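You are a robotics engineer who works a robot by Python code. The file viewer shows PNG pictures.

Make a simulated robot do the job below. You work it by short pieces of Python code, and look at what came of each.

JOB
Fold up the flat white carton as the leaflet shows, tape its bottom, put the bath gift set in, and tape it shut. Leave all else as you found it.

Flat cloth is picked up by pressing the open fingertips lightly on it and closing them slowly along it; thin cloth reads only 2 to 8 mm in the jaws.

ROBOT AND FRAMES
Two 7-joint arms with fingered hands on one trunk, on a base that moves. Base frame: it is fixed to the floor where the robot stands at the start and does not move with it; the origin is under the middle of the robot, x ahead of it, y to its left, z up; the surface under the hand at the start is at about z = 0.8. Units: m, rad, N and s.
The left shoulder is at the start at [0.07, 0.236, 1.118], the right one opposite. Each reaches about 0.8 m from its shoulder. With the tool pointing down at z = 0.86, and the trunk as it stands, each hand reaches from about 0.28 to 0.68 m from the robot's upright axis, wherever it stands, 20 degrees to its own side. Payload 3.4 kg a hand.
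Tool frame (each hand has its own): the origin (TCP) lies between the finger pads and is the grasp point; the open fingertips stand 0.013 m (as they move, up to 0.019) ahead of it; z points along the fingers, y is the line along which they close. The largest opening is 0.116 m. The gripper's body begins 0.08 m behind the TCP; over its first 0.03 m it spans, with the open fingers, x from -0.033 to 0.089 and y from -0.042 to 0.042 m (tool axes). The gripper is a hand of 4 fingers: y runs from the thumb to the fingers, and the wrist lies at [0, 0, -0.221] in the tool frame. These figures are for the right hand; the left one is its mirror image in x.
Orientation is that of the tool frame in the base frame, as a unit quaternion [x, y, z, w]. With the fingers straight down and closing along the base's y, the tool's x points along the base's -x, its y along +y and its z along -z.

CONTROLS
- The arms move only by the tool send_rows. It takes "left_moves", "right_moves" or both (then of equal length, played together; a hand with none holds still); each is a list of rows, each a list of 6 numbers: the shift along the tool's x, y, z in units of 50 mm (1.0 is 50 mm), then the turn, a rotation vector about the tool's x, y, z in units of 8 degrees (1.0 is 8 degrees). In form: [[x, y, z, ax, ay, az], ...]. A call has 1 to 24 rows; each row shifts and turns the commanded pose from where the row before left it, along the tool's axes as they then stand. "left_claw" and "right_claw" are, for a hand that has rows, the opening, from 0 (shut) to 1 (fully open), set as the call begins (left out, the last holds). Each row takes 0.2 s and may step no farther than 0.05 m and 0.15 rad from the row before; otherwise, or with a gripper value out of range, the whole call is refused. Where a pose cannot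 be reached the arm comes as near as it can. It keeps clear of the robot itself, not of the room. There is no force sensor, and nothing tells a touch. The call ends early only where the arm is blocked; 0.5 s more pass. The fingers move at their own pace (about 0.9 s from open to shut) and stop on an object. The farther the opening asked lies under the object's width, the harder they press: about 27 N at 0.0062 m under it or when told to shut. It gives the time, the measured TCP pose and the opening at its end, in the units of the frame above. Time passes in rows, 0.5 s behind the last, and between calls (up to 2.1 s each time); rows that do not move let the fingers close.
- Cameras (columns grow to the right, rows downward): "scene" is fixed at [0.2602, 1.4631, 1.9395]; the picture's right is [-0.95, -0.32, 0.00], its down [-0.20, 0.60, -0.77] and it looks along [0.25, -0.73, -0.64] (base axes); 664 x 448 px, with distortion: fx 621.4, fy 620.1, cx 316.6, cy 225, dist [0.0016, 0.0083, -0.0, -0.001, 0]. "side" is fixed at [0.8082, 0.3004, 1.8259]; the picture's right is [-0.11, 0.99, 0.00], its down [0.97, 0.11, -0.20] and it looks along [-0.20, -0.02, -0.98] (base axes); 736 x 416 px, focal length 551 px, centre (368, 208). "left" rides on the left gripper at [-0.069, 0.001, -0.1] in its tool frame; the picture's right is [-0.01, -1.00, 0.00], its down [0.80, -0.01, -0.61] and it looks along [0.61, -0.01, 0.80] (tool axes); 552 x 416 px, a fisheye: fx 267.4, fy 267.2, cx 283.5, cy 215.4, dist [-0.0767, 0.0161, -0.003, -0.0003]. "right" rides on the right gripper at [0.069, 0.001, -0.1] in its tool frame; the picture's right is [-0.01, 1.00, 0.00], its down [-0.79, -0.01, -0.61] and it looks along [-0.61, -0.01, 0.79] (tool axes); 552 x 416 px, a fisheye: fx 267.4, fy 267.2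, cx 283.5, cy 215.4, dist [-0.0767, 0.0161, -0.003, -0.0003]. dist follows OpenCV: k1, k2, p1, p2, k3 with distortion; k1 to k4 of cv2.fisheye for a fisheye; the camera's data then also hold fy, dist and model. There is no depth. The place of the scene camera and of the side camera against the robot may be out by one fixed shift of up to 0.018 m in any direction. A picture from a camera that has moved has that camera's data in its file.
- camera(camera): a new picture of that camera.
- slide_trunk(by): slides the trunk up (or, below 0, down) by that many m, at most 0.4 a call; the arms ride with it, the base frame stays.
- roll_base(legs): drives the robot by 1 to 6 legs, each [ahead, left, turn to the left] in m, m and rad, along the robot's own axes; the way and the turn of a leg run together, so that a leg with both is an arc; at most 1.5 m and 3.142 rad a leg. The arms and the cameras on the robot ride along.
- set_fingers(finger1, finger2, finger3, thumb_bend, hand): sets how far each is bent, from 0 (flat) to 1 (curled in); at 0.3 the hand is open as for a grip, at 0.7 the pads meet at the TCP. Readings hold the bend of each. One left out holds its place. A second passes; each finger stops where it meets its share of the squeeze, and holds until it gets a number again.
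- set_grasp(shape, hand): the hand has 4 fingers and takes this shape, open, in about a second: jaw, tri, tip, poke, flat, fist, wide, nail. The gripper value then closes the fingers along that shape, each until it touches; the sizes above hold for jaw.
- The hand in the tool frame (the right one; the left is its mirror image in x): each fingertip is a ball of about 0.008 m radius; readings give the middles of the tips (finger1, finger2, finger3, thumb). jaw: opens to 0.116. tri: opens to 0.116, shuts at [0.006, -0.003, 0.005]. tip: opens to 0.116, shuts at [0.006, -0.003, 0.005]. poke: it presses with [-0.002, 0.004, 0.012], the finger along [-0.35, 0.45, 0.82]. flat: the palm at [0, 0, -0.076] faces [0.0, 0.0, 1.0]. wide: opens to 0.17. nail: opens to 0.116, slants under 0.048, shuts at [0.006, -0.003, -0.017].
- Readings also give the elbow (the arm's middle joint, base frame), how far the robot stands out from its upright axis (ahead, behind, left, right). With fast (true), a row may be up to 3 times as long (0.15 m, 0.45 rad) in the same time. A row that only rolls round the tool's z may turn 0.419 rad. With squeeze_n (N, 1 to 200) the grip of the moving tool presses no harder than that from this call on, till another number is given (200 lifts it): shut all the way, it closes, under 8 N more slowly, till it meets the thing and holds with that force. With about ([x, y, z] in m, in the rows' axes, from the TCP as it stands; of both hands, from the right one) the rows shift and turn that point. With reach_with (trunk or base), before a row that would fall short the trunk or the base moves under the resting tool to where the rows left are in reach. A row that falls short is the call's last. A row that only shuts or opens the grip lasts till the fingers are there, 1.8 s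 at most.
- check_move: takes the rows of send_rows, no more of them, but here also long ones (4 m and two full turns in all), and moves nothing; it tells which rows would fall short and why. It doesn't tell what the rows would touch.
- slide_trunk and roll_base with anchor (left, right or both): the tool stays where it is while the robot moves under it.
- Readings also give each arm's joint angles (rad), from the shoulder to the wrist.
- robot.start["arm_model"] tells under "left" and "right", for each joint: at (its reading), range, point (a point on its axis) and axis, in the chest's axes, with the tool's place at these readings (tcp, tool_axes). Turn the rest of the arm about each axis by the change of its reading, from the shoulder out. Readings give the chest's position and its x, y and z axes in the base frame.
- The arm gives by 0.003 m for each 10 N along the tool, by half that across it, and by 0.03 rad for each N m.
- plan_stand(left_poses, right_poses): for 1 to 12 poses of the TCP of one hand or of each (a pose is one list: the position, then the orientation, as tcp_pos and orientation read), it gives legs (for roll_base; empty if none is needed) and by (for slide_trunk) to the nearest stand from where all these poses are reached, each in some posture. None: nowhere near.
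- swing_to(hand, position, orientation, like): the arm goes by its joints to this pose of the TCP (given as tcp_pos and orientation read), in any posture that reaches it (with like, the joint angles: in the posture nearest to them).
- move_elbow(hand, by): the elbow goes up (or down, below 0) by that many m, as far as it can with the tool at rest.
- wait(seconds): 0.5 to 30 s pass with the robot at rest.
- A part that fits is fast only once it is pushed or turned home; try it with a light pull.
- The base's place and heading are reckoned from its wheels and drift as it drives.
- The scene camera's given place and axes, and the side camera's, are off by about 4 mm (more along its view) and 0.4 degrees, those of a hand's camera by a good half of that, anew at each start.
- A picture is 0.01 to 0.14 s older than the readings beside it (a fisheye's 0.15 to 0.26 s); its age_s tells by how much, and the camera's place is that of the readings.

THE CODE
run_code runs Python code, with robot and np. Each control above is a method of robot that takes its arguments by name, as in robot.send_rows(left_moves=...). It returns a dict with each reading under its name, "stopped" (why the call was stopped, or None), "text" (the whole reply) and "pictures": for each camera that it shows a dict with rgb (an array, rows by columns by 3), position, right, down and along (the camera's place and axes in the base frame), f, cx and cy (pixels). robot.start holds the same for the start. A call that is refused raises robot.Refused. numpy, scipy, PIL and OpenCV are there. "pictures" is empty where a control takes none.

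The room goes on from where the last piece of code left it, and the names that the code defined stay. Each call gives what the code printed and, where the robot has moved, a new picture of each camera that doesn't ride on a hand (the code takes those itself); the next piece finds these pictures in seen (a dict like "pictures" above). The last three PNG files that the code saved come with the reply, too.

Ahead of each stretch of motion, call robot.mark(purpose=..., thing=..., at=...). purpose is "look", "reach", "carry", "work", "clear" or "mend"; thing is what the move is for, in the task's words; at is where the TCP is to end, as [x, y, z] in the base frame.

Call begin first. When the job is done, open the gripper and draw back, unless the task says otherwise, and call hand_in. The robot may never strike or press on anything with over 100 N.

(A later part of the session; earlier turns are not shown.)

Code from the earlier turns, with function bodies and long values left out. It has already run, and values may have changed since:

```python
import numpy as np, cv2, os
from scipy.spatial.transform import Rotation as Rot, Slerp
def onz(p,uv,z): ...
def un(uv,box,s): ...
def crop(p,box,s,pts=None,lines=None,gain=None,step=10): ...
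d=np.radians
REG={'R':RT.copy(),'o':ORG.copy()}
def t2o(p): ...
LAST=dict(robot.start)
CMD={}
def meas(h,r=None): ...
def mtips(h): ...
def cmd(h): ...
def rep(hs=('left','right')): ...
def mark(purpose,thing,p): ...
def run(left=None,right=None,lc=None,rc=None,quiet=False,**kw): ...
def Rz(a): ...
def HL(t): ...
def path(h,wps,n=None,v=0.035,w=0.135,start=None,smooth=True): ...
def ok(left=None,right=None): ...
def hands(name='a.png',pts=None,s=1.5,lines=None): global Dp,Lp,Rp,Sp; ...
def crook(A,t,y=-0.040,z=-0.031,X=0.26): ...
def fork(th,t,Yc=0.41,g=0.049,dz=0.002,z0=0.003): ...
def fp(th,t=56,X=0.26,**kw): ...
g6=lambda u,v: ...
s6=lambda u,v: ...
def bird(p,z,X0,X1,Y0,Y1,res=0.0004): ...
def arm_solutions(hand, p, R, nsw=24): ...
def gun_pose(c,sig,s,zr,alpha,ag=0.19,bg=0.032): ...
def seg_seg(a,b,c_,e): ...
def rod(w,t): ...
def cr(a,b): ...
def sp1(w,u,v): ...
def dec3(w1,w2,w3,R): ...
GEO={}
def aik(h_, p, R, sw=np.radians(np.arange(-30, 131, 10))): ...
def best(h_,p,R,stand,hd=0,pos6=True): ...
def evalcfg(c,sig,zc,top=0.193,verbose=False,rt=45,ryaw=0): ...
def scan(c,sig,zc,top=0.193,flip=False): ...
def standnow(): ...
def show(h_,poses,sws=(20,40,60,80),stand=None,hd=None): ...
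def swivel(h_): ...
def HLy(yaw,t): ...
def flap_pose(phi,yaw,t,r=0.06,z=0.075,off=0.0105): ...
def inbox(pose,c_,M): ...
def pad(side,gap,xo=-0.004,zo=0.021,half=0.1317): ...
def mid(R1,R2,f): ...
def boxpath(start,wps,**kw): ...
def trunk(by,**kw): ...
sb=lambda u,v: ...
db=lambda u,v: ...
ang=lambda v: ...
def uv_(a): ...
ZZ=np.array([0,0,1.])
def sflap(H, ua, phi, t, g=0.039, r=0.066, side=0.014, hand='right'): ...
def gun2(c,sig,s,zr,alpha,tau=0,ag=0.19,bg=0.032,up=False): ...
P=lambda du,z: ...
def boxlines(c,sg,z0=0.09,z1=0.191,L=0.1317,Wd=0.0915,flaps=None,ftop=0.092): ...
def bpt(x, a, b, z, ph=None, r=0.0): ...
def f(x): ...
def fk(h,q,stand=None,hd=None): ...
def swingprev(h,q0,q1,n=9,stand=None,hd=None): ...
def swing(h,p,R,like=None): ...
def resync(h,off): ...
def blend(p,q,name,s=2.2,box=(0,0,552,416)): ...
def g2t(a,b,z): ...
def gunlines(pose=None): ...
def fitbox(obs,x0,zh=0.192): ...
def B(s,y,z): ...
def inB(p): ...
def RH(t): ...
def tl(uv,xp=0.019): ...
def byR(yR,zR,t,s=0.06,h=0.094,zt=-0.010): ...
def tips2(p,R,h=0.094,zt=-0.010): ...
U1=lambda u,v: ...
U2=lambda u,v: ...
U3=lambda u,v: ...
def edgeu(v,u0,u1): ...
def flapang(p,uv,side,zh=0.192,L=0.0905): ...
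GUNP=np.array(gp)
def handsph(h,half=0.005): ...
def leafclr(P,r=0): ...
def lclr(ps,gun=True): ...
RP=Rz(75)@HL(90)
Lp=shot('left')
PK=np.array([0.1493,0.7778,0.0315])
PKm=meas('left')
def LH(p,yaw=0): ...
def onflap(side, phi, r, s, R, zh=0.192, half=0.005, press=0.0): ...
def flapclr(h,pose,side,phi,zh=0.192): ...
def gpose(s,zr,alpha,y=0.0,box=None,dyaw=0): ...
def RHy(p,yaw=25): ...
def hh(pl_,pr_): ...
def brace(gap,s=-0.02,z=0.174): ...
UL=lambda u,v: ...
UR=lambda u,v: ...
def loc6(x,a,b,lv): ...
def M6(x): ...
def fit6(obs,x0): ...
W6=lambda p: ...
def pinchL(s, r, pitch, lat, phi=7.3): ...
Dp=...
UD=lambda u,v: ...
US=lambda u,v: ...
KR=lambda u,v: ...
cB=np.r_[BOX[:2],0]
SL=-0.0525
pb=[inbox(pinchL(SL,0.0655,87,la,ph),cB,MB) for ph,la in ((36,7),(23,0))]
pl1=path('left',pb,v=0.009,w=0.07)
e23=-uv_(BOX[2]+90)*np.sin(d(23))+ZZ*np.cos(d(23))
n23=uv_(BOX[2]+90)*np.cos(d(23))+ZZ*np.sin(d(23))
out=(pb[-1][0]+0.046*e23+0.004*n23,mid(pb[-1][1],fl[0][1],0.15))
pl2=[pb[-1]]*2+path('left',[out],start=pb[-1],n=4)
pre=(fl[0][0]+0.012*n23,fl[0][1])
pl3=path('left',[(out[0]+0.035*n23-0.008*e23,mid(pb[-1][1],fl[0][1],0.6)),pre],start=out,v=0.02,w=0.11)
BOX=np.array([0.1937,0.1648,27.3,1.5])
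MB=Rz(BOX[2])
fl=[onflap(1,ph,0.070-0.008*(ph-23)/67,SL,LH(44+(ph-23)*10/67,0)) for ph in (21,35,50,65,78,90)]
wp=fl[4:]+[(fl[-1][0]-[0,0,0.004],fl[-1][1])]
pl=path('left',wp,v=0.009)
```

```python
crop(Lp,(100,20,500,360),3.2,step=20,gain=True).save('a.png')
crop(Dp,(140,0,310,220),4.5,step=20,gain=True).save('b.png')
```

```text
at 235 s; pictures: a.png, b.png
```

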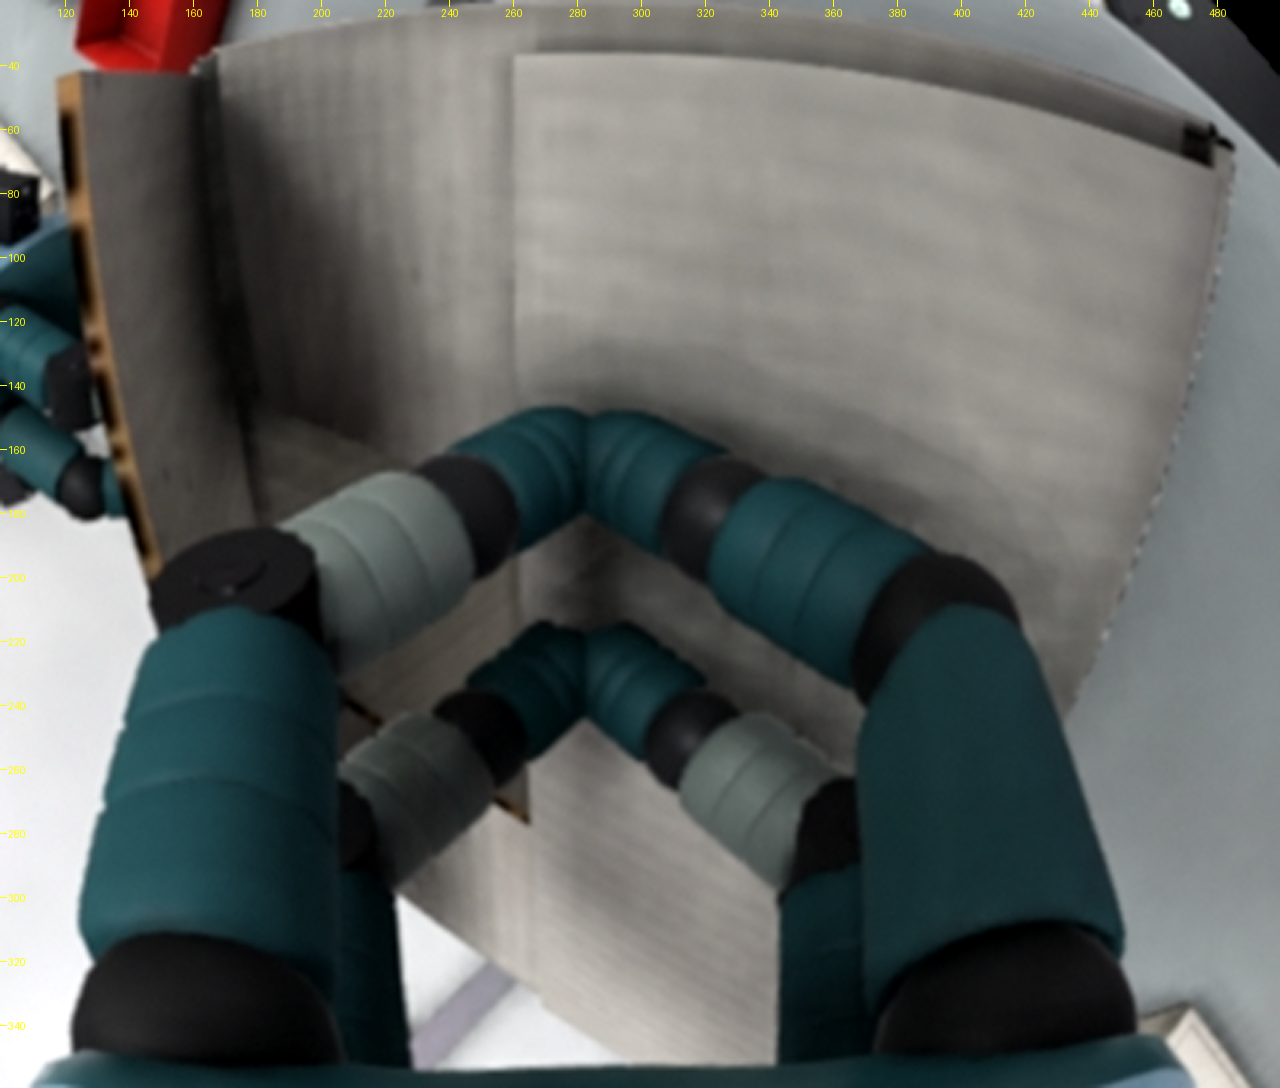

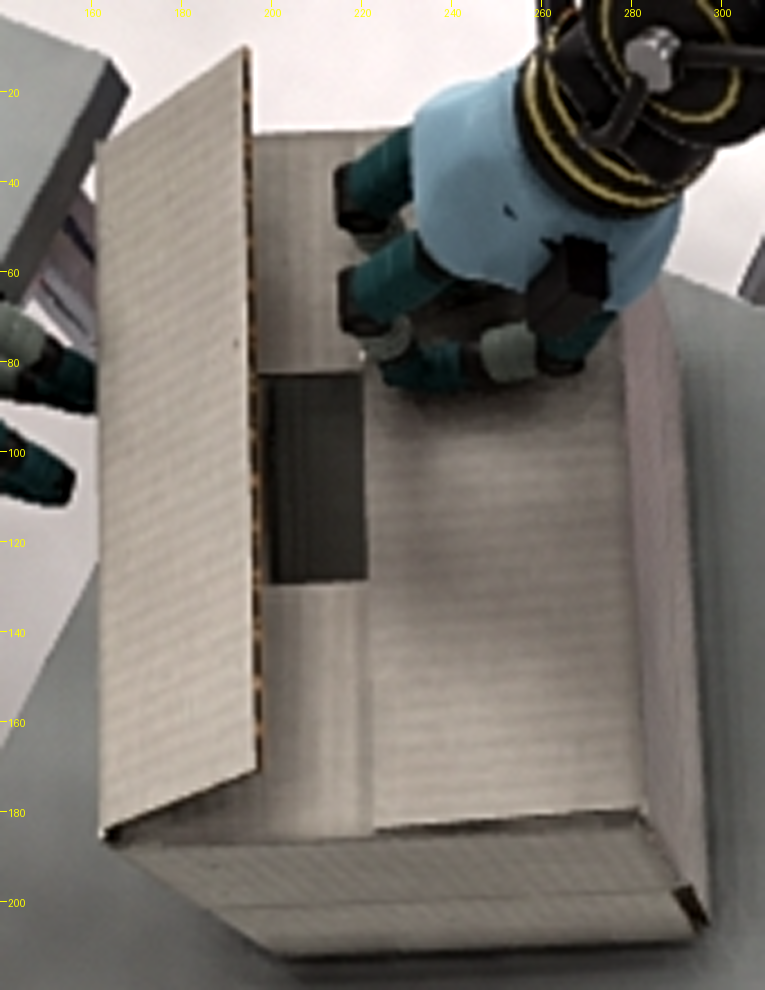

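```python
UL=lambda u,v:un((u,v),(100,20),3.2); UD=lambda u,v:un((u,v),(140,0),4.5)
obs=[(Lp,UL(514,56),-1,1,1),(Lp,UL(1214,168),-1,1,0),(Lp,UL(69,74),-1,-1,1),(Lp,UL(196,74),-1,-1,0),(Lp,UL(538,993),1,1,1),
     (Dp,UD(246,47),-1,-1,1),(Dp,UD(258,768),1,-1,1),(Dp,UD(106,829),1,-1,0),(Dp,UD(100,150),-1,-1,0),(Dp,UD(374,829),1,1,1),(Dp,UD(638,808),1,1,0)]
x=fitbox(obs,[0.194,0.165,27,2,90,50,0,0])
print([np.round(inB(onz(Lp,UL(*uv),0.1935)),4) for uv in ((514,56),(514,320),(528,820),(538,993),(1214,168))])
print([np.round(inB(onz(Dp,UD(*uv),0.1935)-[x[6],x[7],0]),4) for uv in ((362,375),(368,580),(374,829),(638,808))])
print(np.round(inB(mtips('right')),4))
```

```text
[ 0.1889  0.1677 26.6088  1.7605 90.5685 50.5791 -0.0041 -0.0046] [ 1.2 -1.4 -1.8  0.4 -0.2 -0.   0.7 -0.1  0.5  2.8  0.6 -0.3  0.3  0.9 -0.   0.4  1.  -1.  -0.8 -0.2 -1.   0.1 -0.4 -0.5]
[array([-0.1274,  0.0076,  0.1935]), array([-0.086 ,  0.0072,  0.1935]), array([0.0274, 0.0058, 0.1935]), array([0.1153, 0.0049, 0.1935]), array([-0.1274,  0.0967,  0.1935])]
[array([-0.0372,  0.0065,  0.1935]), array([0.0394, 0.0059, 0.1935]), array([0.1288, 0.0049, 0.1935]), array([0.1293, 0.0949, 0.1935])]
[[-0.0202 -0.1202  0.1634]
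 [-0.0562 -0.1064  0.1617]
 [-0.0536 -0.0992  0.1778]
 [-0.0183 -0.1135  0.1786]]
at 235 s; pictures: none, as the robot has not moved
```

```python
BOX=np.array([0.1898,0.1675,26.7,1.8]); MB=Rz(BOX[2]); nB=uv_(BOX[2]+90); uB=uv_(BOX[2])
resync('right',[-0.0008,0.0013,0.0006])
def seampose(ph,s=0.05,pitch=56,yaw=28,zh=0.192,dy=0.009,dz=0.008):
    R=RHy(pitch,yaw); tp=np.array([[x_,0.0085,0.004] for x_ in (-0.019,0.019)])@R.T; k=(tp@uv_(BOX[2]+90)).argmax()
    y=-0.0915+0.0905*np.sin(d(ph))-0.0015*np.cos(d(ph)); z=zh+0.0905*np.cos(d(ph))+0.0015*np.sin(d(ph))
    return B(s,y+0.001+dy,z+dz)-tp[k],R
sp=[seampose(ph) for ph in (50,60,70,80,90)]
T4r=np.array([[x_,y_,0.004] for x_ in (-0.019,0.019) for y_ in (-0.0085,0.0085)])
print(np.round(inB(sp[-1][0]+T4r@sp[-1][1].T),4)); print([float(hh(meas('left'),w_)) for w_ in sp])
pn,Rn=cmd('right'); pre=(sp[0][0]+[0,0,0.014]-0.008*nB,sp[0][1])
pr=path('right',[(pn-0.018*nB+[0,0,0.012],Rn),(B(0.0,-0.115,0.245),mid(Rn,pre[1],0.4)),(B(0.05,-0.06,0.283),mid(Rn,pre[1],0.85)),pre],v=0.024,w=0.11)
def flapall(h,pose,side,phi,zh=0.192):
    S=handsph(h,0.008); b=inB(pose[0]+S[:,:3]@pose[1].T); q=np.c_[0.0915-side*b[:,1],b[:,2]-zh]
    e_=np.array([np.sin(d(phi)),np.cos(d(phi))]); t=np.clip(q@e_,0,0.0905); c=np.linalg.norm(q-t[:,None]*e_,axis=1)-0.0015-S[:,3]
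    return round(float(c.min()),4)
print(len(pr),[flapall('right',w_,-1,50) for w_ in pr]); print([flapall('right',w_,-1,ph) for w_,ph in zip(sp,(50,60,70,80,90))])
pr2=path('right',sp+[(sp[-1][0]-[0,0,0.003],sp[-1][1])],start=pre,v=0.011)
if ok(None,pr+pr2):
    mark('reach','carton: right long flap',pre[0])
    r=run(None,pr,rc=0.0); rep(('left',))
    hands('a.png',lines=boxlines(BOX,BOX[2],flaps=(90,50),Wd=0.093))
```

```text
[[ 0.0566  0.0214  0.211 ]
 [ 0.05    0.009   0.2015]
 [ 0.0902  0.0036  0.211 ]
 [ 0.0836 -0.0088  0.2015]]
[0.062, 0.0558, 0.053, 0.0515, 0.0458]
12 [0.0126, 0.0207, 0.0225, 0.0262, 0.0332, 0.038, 0.0402, 0.0386, 0.0313, 0.0194, 0.0146, 0.014]
[0.003, 0.0029, 0.0023, 0.0015, 0.0003]
right tcp [0.2644 0.1742 0.2844] err mm [ 1.3 -1.3  3. ] rot deg [0.7 0.2 0.2] gap 0.0 q [ 1.23  0.61 -1.02  1.44 -1.46  1.45 -0.8 ] elbow [ 0.02 -0.12  0.39]
t 238.9 stopped None base [-0.286  0.25 ] chest z 0.454
left tcp [0.1319 0.167  0.2063] err mm [-1.2 -0.7  2.6] rot deg [ 0.2 -0.   0.3] gap 0.0 q [ 1.71  0.4  -1.91  2.02  1.13 -0.74  0.74] elbow [0.05 0.57 0.48]
t 238.9 stopped None base [-0.286  0.25 ] chest z 0.454
at 239 s; pictures: scene, side, a.png
```

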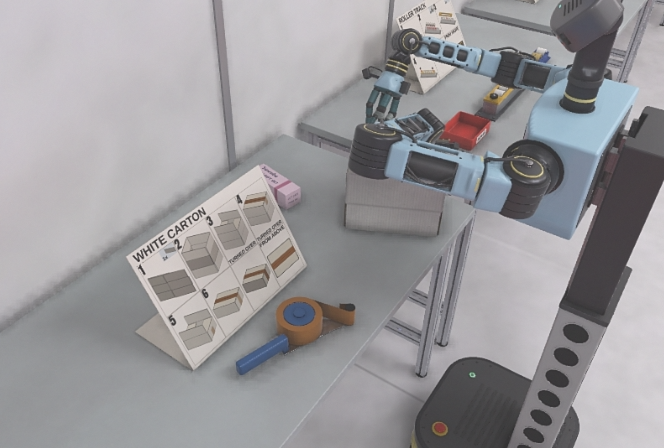

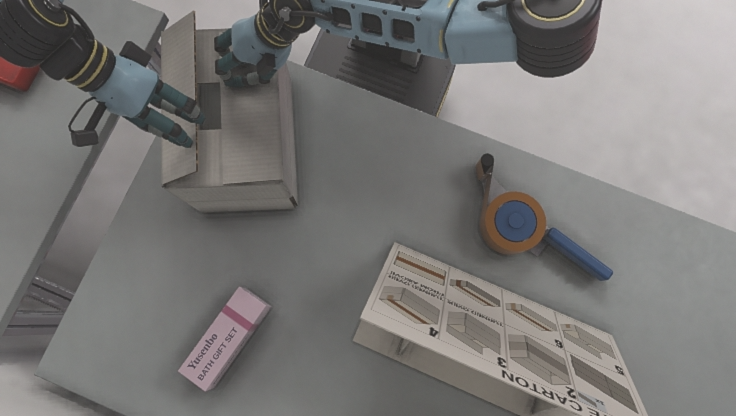

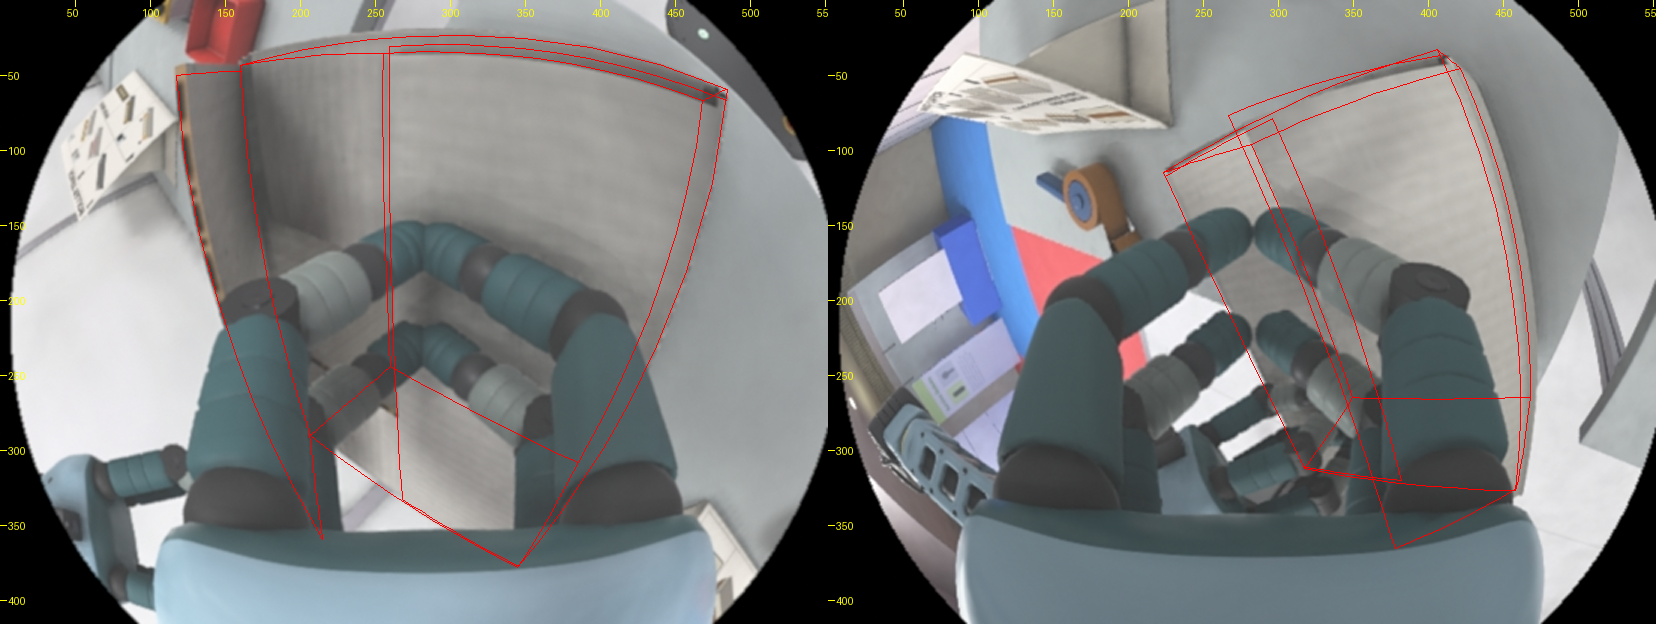

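```python
pc,Rc0=cmd('right'); CMD['right']=(t2o(pc+[0.0012,-0.0012,0.0027]),REG['R']@Rot.from_rotvec(np.radians([0.6,0.13,0.18])).as_matrix()@Rc0)
pr2=path('right',sp+[(sp[-1][0]-[0,0,0.0035],sp[-1][1])],v=0.011)
mark('work','carton: right long flap',sp[-1][0])
r=run(None,pr2); rep(('left',)); print(np.round(inB(mtips('right')),4))
hands('a.png',lines=boxlines(BOX,BOX[2],flaps=(90,90),Wd=0.093))
crop(Dp,(140,0,310,220),4,step=20,gain=True,pts=mtips('right')).save('b.png')
```

```text
right tcp [0.2479 0.2025 0.208 ] err mm [-1.7  0.1  1.9] rot deg [ 0.   0.1 -0.3] gap 0.0 q [ 1.1   0.58 -1.09  1.48 -1.56  1.3  -0.79] elbow [ 0.01 -0.11  0.36]
t 241.6 stopped None base [-0.286  0.25 ] chest z 0.454
left tcp [0.1315 0.1675 0.2063] err mm [-1.6 -0.2  2.6] rot deg [ 0.2 -0.1  0.3] gap 0.0 q [ 1.71  0.4  -1.92  2.01  1.13 -0.74  0.74] elbow [0.05 0.57 0.48]
t 241.6 stopped None base [-0.286  0.25 ] chest z 0.454
[[ 0.0833 -0.0075  0.2016]
 [ 0.05    0.0119  0.2012]
 [ 0.0562  0.0234  0.2091]
 [ 0.0889  0.0051  0.2087]]
at 242 s; pictures: scene, side, a.png, b.png
```

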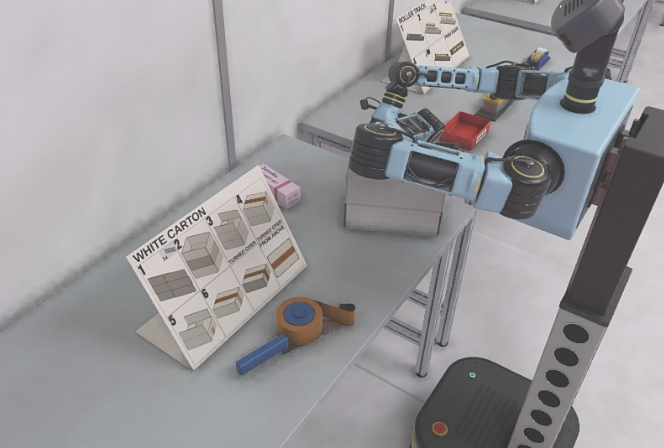

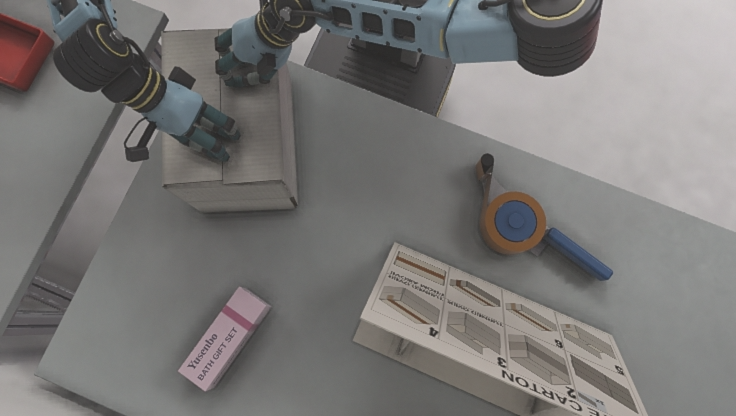

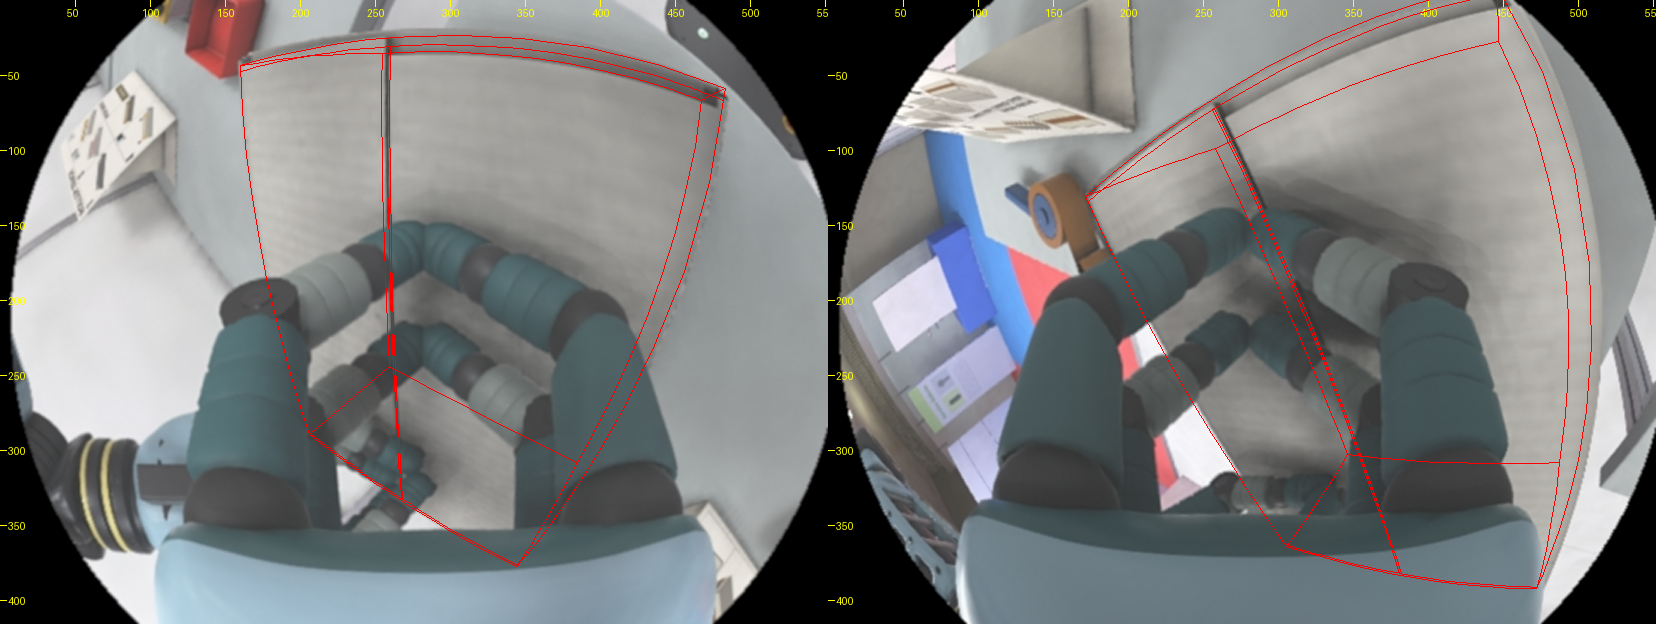

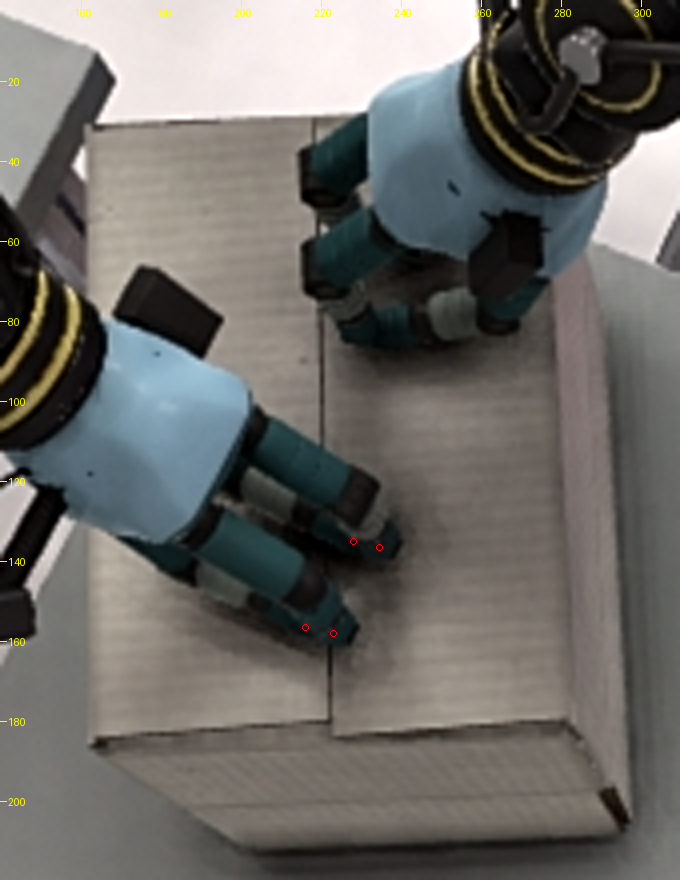

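```python
hands('a.png')
from PIL import Image
sc=robot.camera(camera='scene')['pictures']['scene']
Image.fromarray(sc['rgb']).resize((1328,896),Image.LANCZOS).save('b.png')
Image.fromarray(Dp['rgb']).resize((1472,832),Image.LANCZOS).save('c.png')
rep()
```

```text
Traceback (most recent call last):
  File "code155", line 5, in <module>
    Image.fromarray(Dp['rgb']).resize((1472,832),Image.LANCZOS).save('c.png')
    ~~~~~~~~~~~~~~~^^^^^^^^^^^
TypeError: Cannot handle this data type: (1, 1, 3), <f8
at 242 s; pictures: a.png, b.png
```

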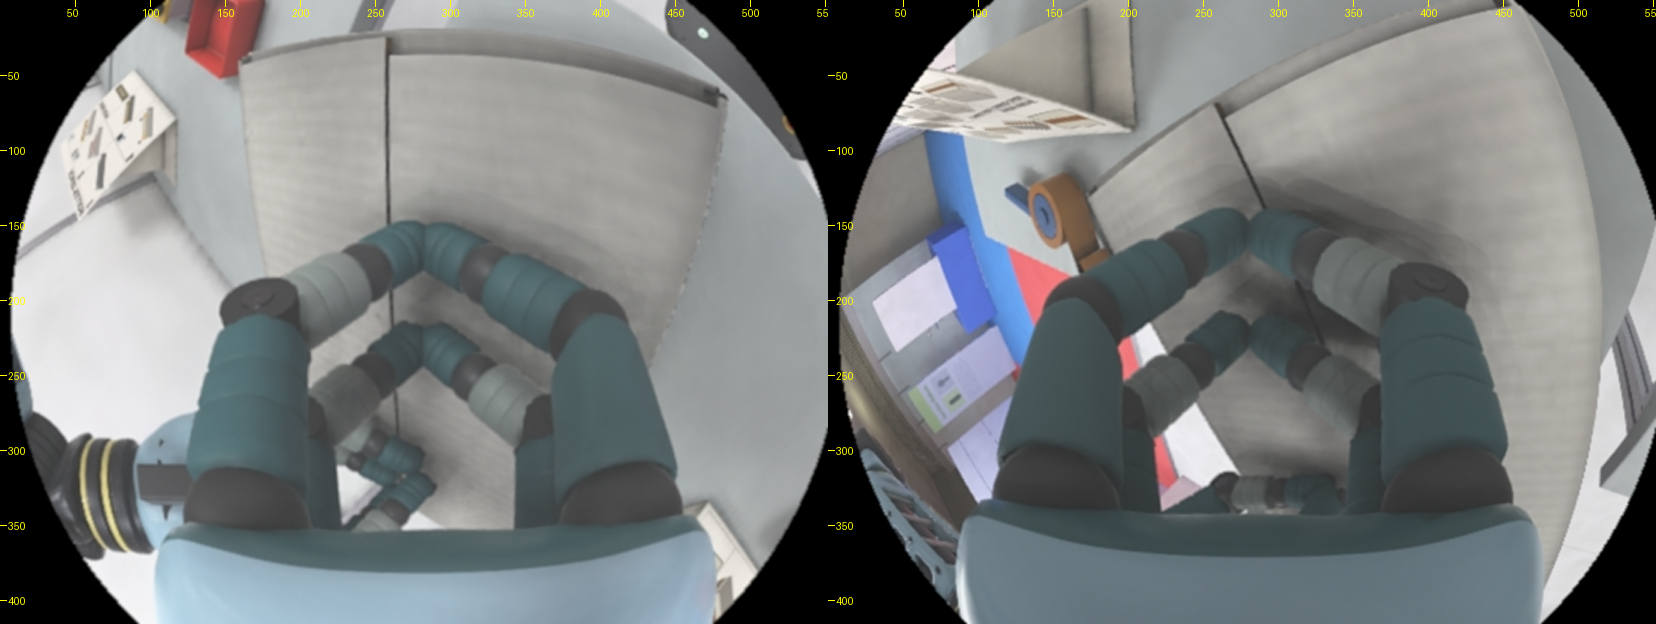

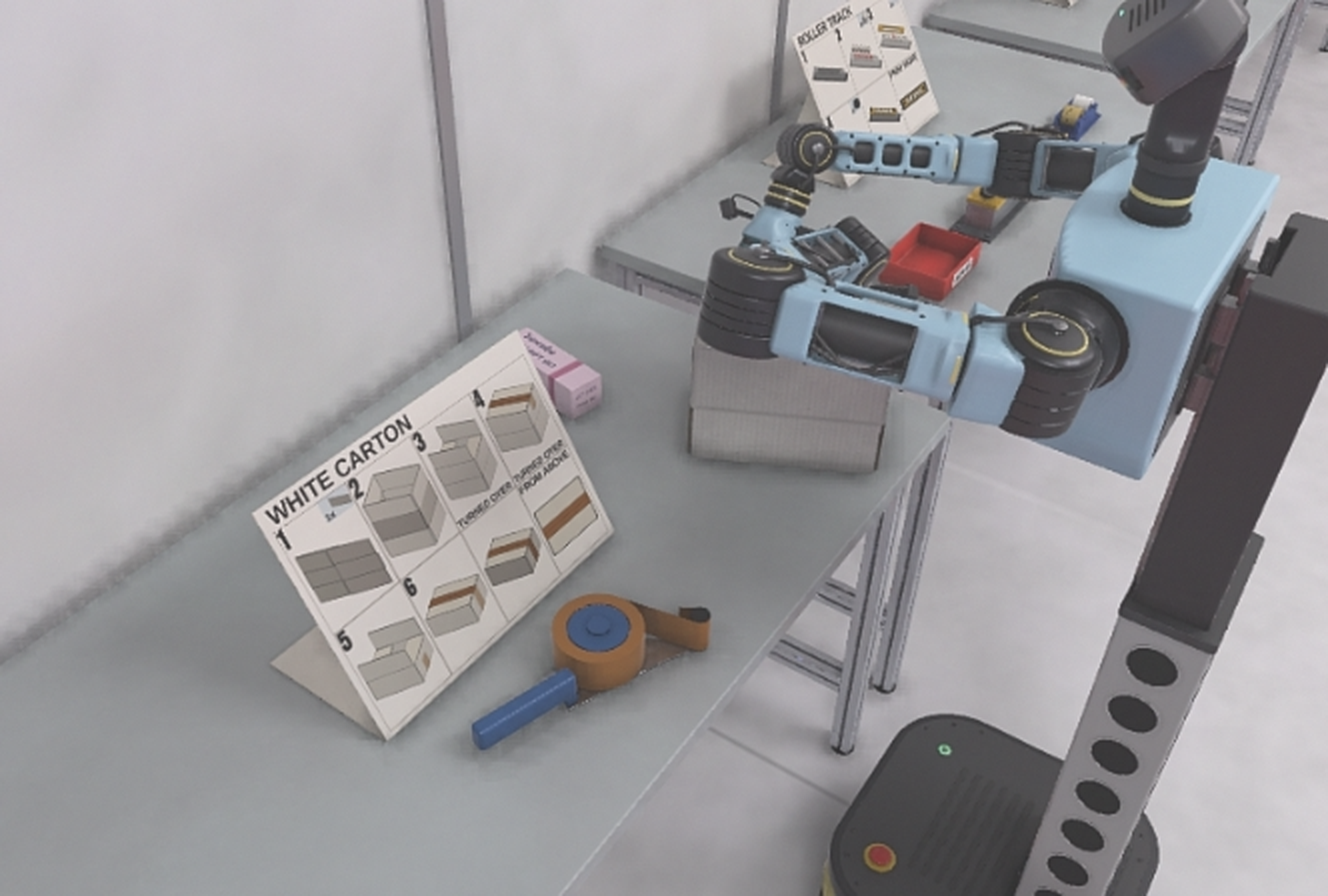

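```python
rep(); print(PK,PKm,RP); print(GUNP.shape); print(LAST.keys())
crop(Dp,(0,0,736,416),2,step=50).save('c.png')
```

```text
left tcp [0.1315 0.1675 0.2063] err mm [-1.6 -0.2  2.6] rot deg [ 0.2 -0.1  0.3] gap 0.0 q [ 1.71  0.4  -1.92  2.01  1.13 -0.74  0.74] elbow [0.05 0.57 0.48]
right tcp [0.2479 0.2025 0.208 ] err mm [-1.7  0.1  1.9] rot deg [ 0.   0.1 -0.3] gap 0.0 q [ 1.1   0.58 -1.09  1.48 -1.56  1.3  -0.79] elbow [ 0.01 -0.11  0.36]
t 241.6 stopped None base [-0.286  0.25 ] chest z 0.454
[0.1493 0.7778 0.0315] (array([0.1486, 0.7766, 0.0328]), array([[ 0.2573,  0.9663, -0.0055],
       [ 0.9663, -0.2573, -0.0086],
       [-0.0097, -0.0031, -0.9999]])) [[ 0.2588  0.9659  0.    ]
 [ 0.9659 -0.2588 -0.    ]
 [ 0.      0.     -1.    ]]
(118, 3)
dict_keys(['stopped', 'text', 'time_s', 'left_tcp_pos', 'left_orientation', 'left_finger_gap', 'left_shape', 'left_bend', 'left_fingertips', 'left_joint angles', 'left_elbow', 'right_tcp_pos', 'right_orientation', 'right_finger_gap', 'right_shape', 'right_bend', 'right_fingertips', 'right_joint angles', 'right_elbow', 'trunk travel left (down, up)', 'robot x, y, heading', 'stands out', 'chest position', 'chest axes', 'pictures', 'arm_model', "left joints allow a turn about the tool's z of", "right joints allow a turn about the tool's z of", 'stopped in row 14 (right hand)'])
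at 242 s; pictures: c.png
```

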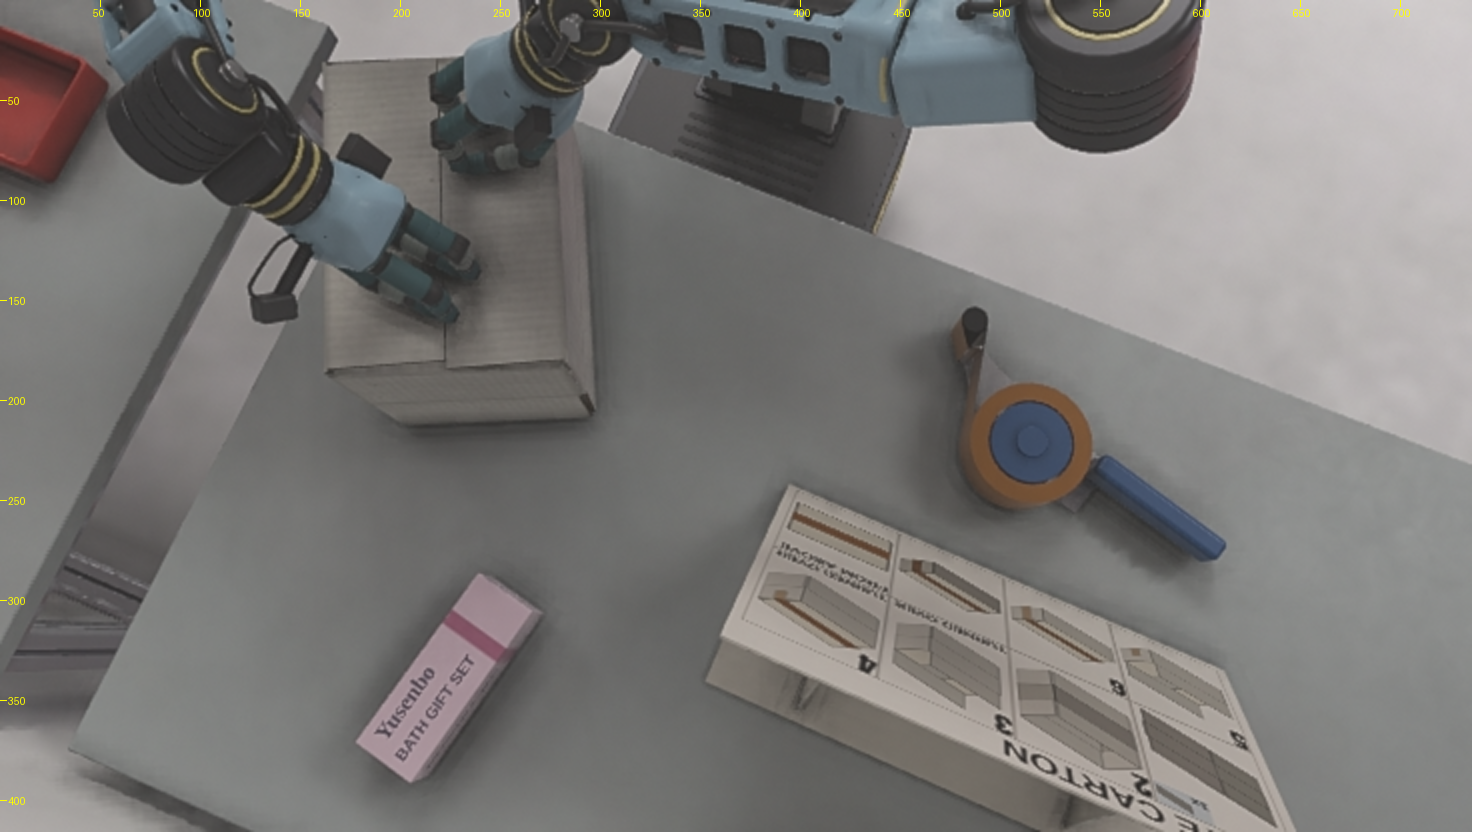

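```python
top=0.1935
st=[gpose(-0.17,0.143,95),gpose(-0.143,0.143,95),gpose(-0.143,top,95),gpose(-0.13,top+0.0117,90),gpose(-0.05,top+0.0117,80),gpose(0.05,top+0.0117,60),gpose(0.13,top+0.0117,43),gpose(0.143,top,43),gpose(0.143,0.143,43),gpose(0.143,0.143,60)]
show('left',st,sws=(0,20,40,60,80,100))
print(lclr(st))
show('left',[(PK,RP),(PK+[0,0,0.12],RP)],sws=(0,20,40,60,80,100))
print(GEO['left']['rg'], GEO['left']['S'], GEO['right']['rg'])
p,R=cmd('left')
wl=[(p+[0,0,0.03],R),(np.array([0.135,0.30,0.27]),Rz(35)@HL(62)),(np.array([0.145,0.62,0.22]),Rz(65)@HL(85)),(PK+[0,0,0.10],RP)]
pl=path('left',wl); print(len(pl),ok(pl)); print(lclr(pl,False)); show('left',pl[::3],sws=(40,60,80,100))
```

```text
[-0.009  0.071  0.336] 0:(2.4|-0.0 -0.6 -1.7) 20:(2.4|-0.2 -0.7 -1.1) 40:(2.4|-0.4 -0.8 -0.7) 40:(2.4|2.7 0.8 2.4) 60:(2.4|-0.5 -0.9 -0.3) 60:(2.4|2.6 0.9 2.8) 80:(2.4|-0.5 -1.1 -0.0) 100:(2.4|-0.5 -1.2 0.3) 100:(2.4|2.7 1.2 -2.9)
[0.015 0.083 0.336] 0:(2.4|0.2 -0.6 -1.8) 20:(2.4|-0.1 -0.6 -1.3) 40:(2.4|-0.3 -0.7 -0.8) 40:(2.4|2.8 0.7 2.4) 60:(2.4|-0.5 -0.8 -0.4) 60:(2.4|2.7 0.8 2.8) 80:(2.4|-0.5 -1.0 -0.0) 100:(2.4|-0.5 -1.1 0.3) 100:(2.4|2.6 1.1 -2.8)
[0.015 0.083 0.386] 0:(2.4|0.1 -0.8 -1.8) 20:(2.4|0.0 -0.8 -1.3) 40:(2.4|-0.1 -0.8 -0.9) 60:(2.4|-0.2 -0.9 -0.5) 80:(2.4|-0.3 -1.0 -0.1) 100:(2.4|-0.3 -1.1 0.2) 100:(2.4|2.8 1.1 -2.9)
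[0.042 0.096 0.402] 0:(2.4|0.3 -0.9 -1.8) 0:(2.4|-2.9 0.9 1.4) 20:(2.4|0.2 -0.8 -1.4) 40:(2.4|0.1 -0.8 -0.9) 60:(2.4|-0.1 -0.8 -0.5) 80:(2.4|-0.2 -0.9 -0.1) 100:(2.4|-0.3 -0.9 0.3) 100:(2.4|2.8 0.9 -2.8)
[0.145 0.148 0.405] 0:(2.3|0.7 -1.0 -1.8) 0:(2.3|-2.4 1.0 1.3) 20:(2.3|0.8 -0.8 -1.6) 20:(2.3|-2.4 0.8 1.6) 40:(2.3|0.7 -0.6 -1.2) 40:(2.3|-2.5 0.6 1.9) 60:(2.3|0.4 -0.5 -0.7) 60:(2.3|-2.7 0.5 2.4) 80:(2.3|-0.1 -0.4 0.0) 100:(2.3|-0.5 -0.5 0.7) 100:(2.3|2.6 0.5 -2.5)
[0.295 0.223 0.392] 0:(1.7|1.2 -1.1 -1.9) 0:(1.7|-2.0 1.1 1.3) 20:(1.7|1.4 -0.9 -1.8) 20:(1.7|-1.8 0.9 1.4) 40:(1.7|1.6 -0.6 -1.7) 40:(1.7|-1.6 0.6 1.4) 60:(1.7|1.9 -0.4 -1.8) 60:(1.7|-1.3 0.4 1.3) 80:(1.7|2.8 -0.2 -2.5) 80:(1.7|-0.4 0.2 0.7) 100:(1.7|-2.1 -0.3 2.6) 100:(1.7|1.0 0.3 -0.5)
[0.412 0.283 0.364] 0:(1.0|1.4 -1.1 -2.0) 0:(1.0|-1.7 1.1 1.1) 20:(1.0|1.7 -1.0 -2.0) 20:(1.0|-1.4 1.0 1.1) 40:(1.0|2.1 -0.8 -2.1) 40:(1.0|-1.0 0.8 1.1) 60:(1.0|2.5 -0.7 -2.2) 60:(1.0|-0.6 0.7 0.9) 80:(1.0|-0.1 0.6 0.7) 100:(1.0|-2.8 -0.7 -2.7) 100:(1.0|0.4 0.7 0.4)
[0.424 0.288 0.352] 0:(0.8|1.5 -1.1 -2.1) 0:(0.8|-1.7 1.1 1.1) 20:(0.8|1.8 -1.0 -2.1) 20:(0.8|-1.3 1.0 1.0) 40:(0.8|2.2 -0.9 -2.2) 40:(0.8|-1.0 0.9 1.0) 60:(0.8|2.6 -0.8 -2.3) 60:(0.8|-0.6 0.8 0.8) 80:(0.8|-0.1 0.7 0.7) 100:(0.8|-2.8 -0.7 -2.7) 100:(0.8|0.4 0.7 0.5)
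[0.424 0.288 0.302] 0:(0.7|1.5 -1.1 -2.3) 0:(0.7|-1.6 1.1 0.9) 20:(0.7|1.9 -1.0 -2.3) 20:(0.7|-1.3 1.0 0.9) 40:(0.7|2.3 -0.9 -2.3) 40:(0.7|-0.9 0.9 0.8) 60:(0.7|2.7 -0.8 -2.5) 60:(0.7|-0.5 0.8 0.7) 80:(0.7|-0.1 0.8 0.5) 100:(0.7|-2.8 -0.8 -2.8) 100:(0.7|0.4 0.8 0.4)
[0.378 0.265 0.33 ] 0:(1.2|1.4 -1.1 -2.3) 0:(1.2|-1.7 1.1 0.9) 20:(1.2|1.7 -0.9 -2.3) 20:(1.2|-1.4 0.9 0.9) 40:(1.2|2.0 -0.7 -2.3) 40:(1.2|-1.1 0.7 0.8) 60:(1.2|2.5 -0.6 -2.5) 60:(1.2|-0.6 0.6 0.6) 80:(1.2|-0.1 0.5 0.3) 100:(1.2|0.5 0.6 -0.1)
[[0.457 0.435 0.449 0.442 0.36  0.206 0.08  0.064 0.039 0.096]
 [0.131 0.131 0.182 0.194 0.194 0.194 0.194 0.182 0.131 0.131]]
[0.149 0.778 0.032] 0:(1.2|-0.0 -1.7 -0.9) 20:(1.2|0.3 -1.7 -0.8) 20:(1.2|-2.8 1.7 2.4) 40:(1.2|0.6 -1.6 -0.6) 40:(1.2|-2.5 1.6 2.6) 60:(1.2|0.9 -1.5 -0.5) 60:(1.2|-2.2 1.5 2.7) 80:(1.2|1.2 -1.3 -0.4) 80:(1.2|-1.9 1.3 2.8) 100:(1.2|1.5 -1.1 -0.3) 100:(1.2|-1.7 1.1 2.8)
[0.149 0.778 0.152] 40:(1.4|0.7 -1.9 -0.5) 40:(1.4|-2.4 1.9 2.6) 60:(1.4|1.0 -1.7 -0.4) 60:(1.4|-2.1 1.7 2.8) 80:(1.4|1.3 -1.5 -0.3) 80:(1.4|-1.8 1.5 2.9) 100:(1.4|1.6 -1.3 -0.3) 100:(1.4|-1.5 1.3 2.9)
[[-1.1519  2.9671]
 [-0.4014  2.5656]
 [-2.5656  2.5656]
 [ 0.0349  2.5133]
 [-2.8623  2.8623]
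 [-2.0071  2.0071]
 [-3.002   3.002 ]] [0.0665 0.2356 0.0004] [[-1.1519  2.9671]
 [-0.4014  2.5656]
 [-2.5656  2.5656]
 [ 0.0349  2.5133]
 [-2.8623  2.8623]
 [-2.0071  2.0071]
 [-3.002   3.002 ]]
22 True
[[0.333 0.34  0.337 0.32  0.298 0.279 0.26  0.243 0.225 0.209 0.199 0.193 0.188 0.181 0.174 0.167 0.159 0.15  0.139 0.128 0.121 0.119]
 [0.19  0.211 0.227 0.239 0.247 0.25  0.25  0.249 0.246 0.242 0.237 0.231 0.225 0.218 0.21  0.202 0.19  0.174 0.156 0.136 0.124 0.12 ]]
[0.133 0.168 0.212] 40:(2.0|0.7 -1.5 0.1) 60:(2.0|0.9 -1.3 0.3) 60:(2.0|-2.2 1.3 -2.8) 80:(2.0|1.0 -1.0 0.5) 80:(2.0|-2.1 1.0 -2.6) 100:(2.0|1.1 -0.8 0.7) 100:(2.0|-2.0 0.8 -2.5)
[0.134 0.214 0.259] 40:(2.1|0.8 -1.7 0.2) 40:(2.1|-2.3 1.7 -2.9) 60:(2.1|1.0 -1.5 0.4) 60:(2.1|-2.1 1.5 -2.8) 80:(2.1|1.2 -1.2 0.5) 80:(2.1|-1.9 1.2 -2.6) 100:(2.1|1.3 -0.9 0.6) 100:(2.1|-1.8 0.9 -2.5)
[0.136 0.331 0.269] 40:(2.2|1.0 -1.9 0.2) 40:(2.2|-2.2 1.9 -3.0) 60:(2.2|1.2 -1.6 0.3) 60:(2.2|-1.9 1.6 -2.8) 80:(2.2|1.4 -1.3 0.4) 80:(2.2|-1.8 1.3 -2.8) 100:(2.2|1.5 -1.0 0.4) 100:(2.2|-1.6 1.0 -2.7)
[0.139 0.434 0.259] 40:(2.2|1.1 -2.0 0.1) 60:(2.2|1.3 -1.7 0.2) 60:(2.2|-1.9 1.7 -2.9) 80:(2.2|1.5 -1.4 0.3) 80:(2.2|-1.7 1.4 -2.9) 100:(2.2|1.6 -1.1 0.3) 100:(2.2|-1.5 1.1 -2.9) 100:(2.2|1.6 -1.1 0.3) 100:(2.2|-1.5 1.1 -2.9)
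[0.142 0.537 0.24 ] 60:(2.1|1.3 -1.8 0.1) 80:(2.1|1.5 -1.5 0.2) 80:(2.1|-1.7 1.5 -3.0) 100:(2.1|1.7 -1.2 0.2) 100:(2.1|-1.5 1.2 -3.0) 100:(2.1|1.7 -1.2 0.2) 100:(2.1|-1.5 1.2 -3.0)
[0.145 0.635 0.215] 60:(1.9|1.2 -1.9 -0.0) 80:(1.9|1.4 -1.6 0.0) 100:(1.9|1.6 -1.3 0.0) 100:(1.9|1.6 -1.3 0.0)
[0.148 0.726 0.168] 40:(1.6|0.8 -2.0 -0.4) 40:(1.6|-2.4 2.0 2.7) 60:(1.6|1.1 -1.8 -0.2) 60:(1.6|-2.1 1.8 2.9) 80:(1.6|1.3 -1.6 -0.2) 80:(1.6|-1.8 1.6 3.0) 100:(1.6|1.6 -1.3 -0.1) 100:(1.6|-1.5 1.3 3.0)
[0.149 0.778 0.132] 40:(1.4|0.7 -1.9 -0.5) 40:(1.4|-2.4 1.9 2.6) 60:(1.4|1.0 -1.7 -0.4) 60:(1.4|-2.1 1.7 2.8) 80:(1.4|1.3 -1.5 -0.3) 80:(1.4|-1.8 1.5 2.9) 100:(1.4|1.6 -1.3 -0.3) 100:(1.4|-1.6 1.3 2.9)
at 242 s; pictures: scene, side
```

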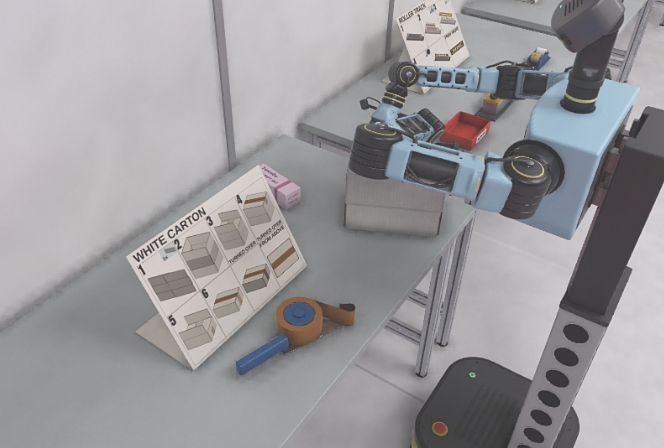

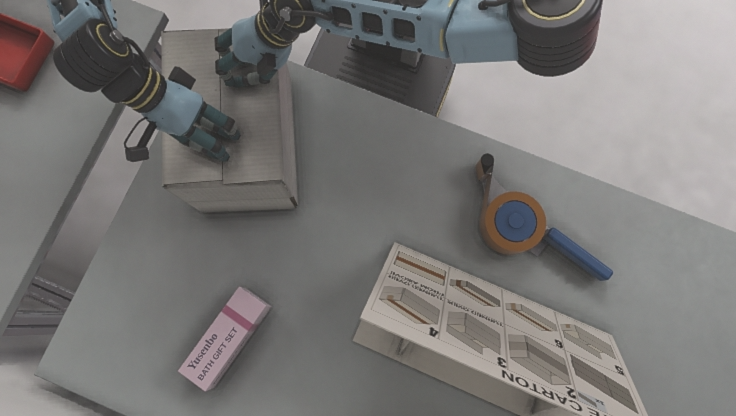

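```python
p,R=cmd('left'); q,Q=cmd('right')
pr=[(q+[0,0,-0.001],Q),(q+[0,0,-0.002],Q)]
pl=[(p,R),(p+[0,0,0.002],R),(p+[0,0,0.008],R),(p+[0,0,0.02],R),(p+[0,0.003,0.033],R),(p+[0,0.008,0.04],R)]
mark('clear','white carton',pl[-1][0]); run(pl,pr)
hands('a.png')
```

```text
left tcp [0.1338 0.1745 0.2432] err mm [ 0.7 -1.2 -0.5] rot deg [0.1 0.3 0.3] gap 0.0 q [ 1.78  0.46 -1.86  2.05  1.27 -0.78  0.66] elbow [0.04 0.58 0.5 ]
right tcp [0.2481 0.2028 0.2091] err mm [-1.4  0.4  5. ] rot deg [ 0.1  0.  -0.2] gap 0.0 q [ 1.1   0.58 -1.09  1.48 -1.56  1.3  -0.79] elbow [ 0.01 -0.11  0.36]
t 244.2 stopped None base [-0.286  0.25 ] chest z 0.454
at 244 s; pictures: scene, side, a.png
```

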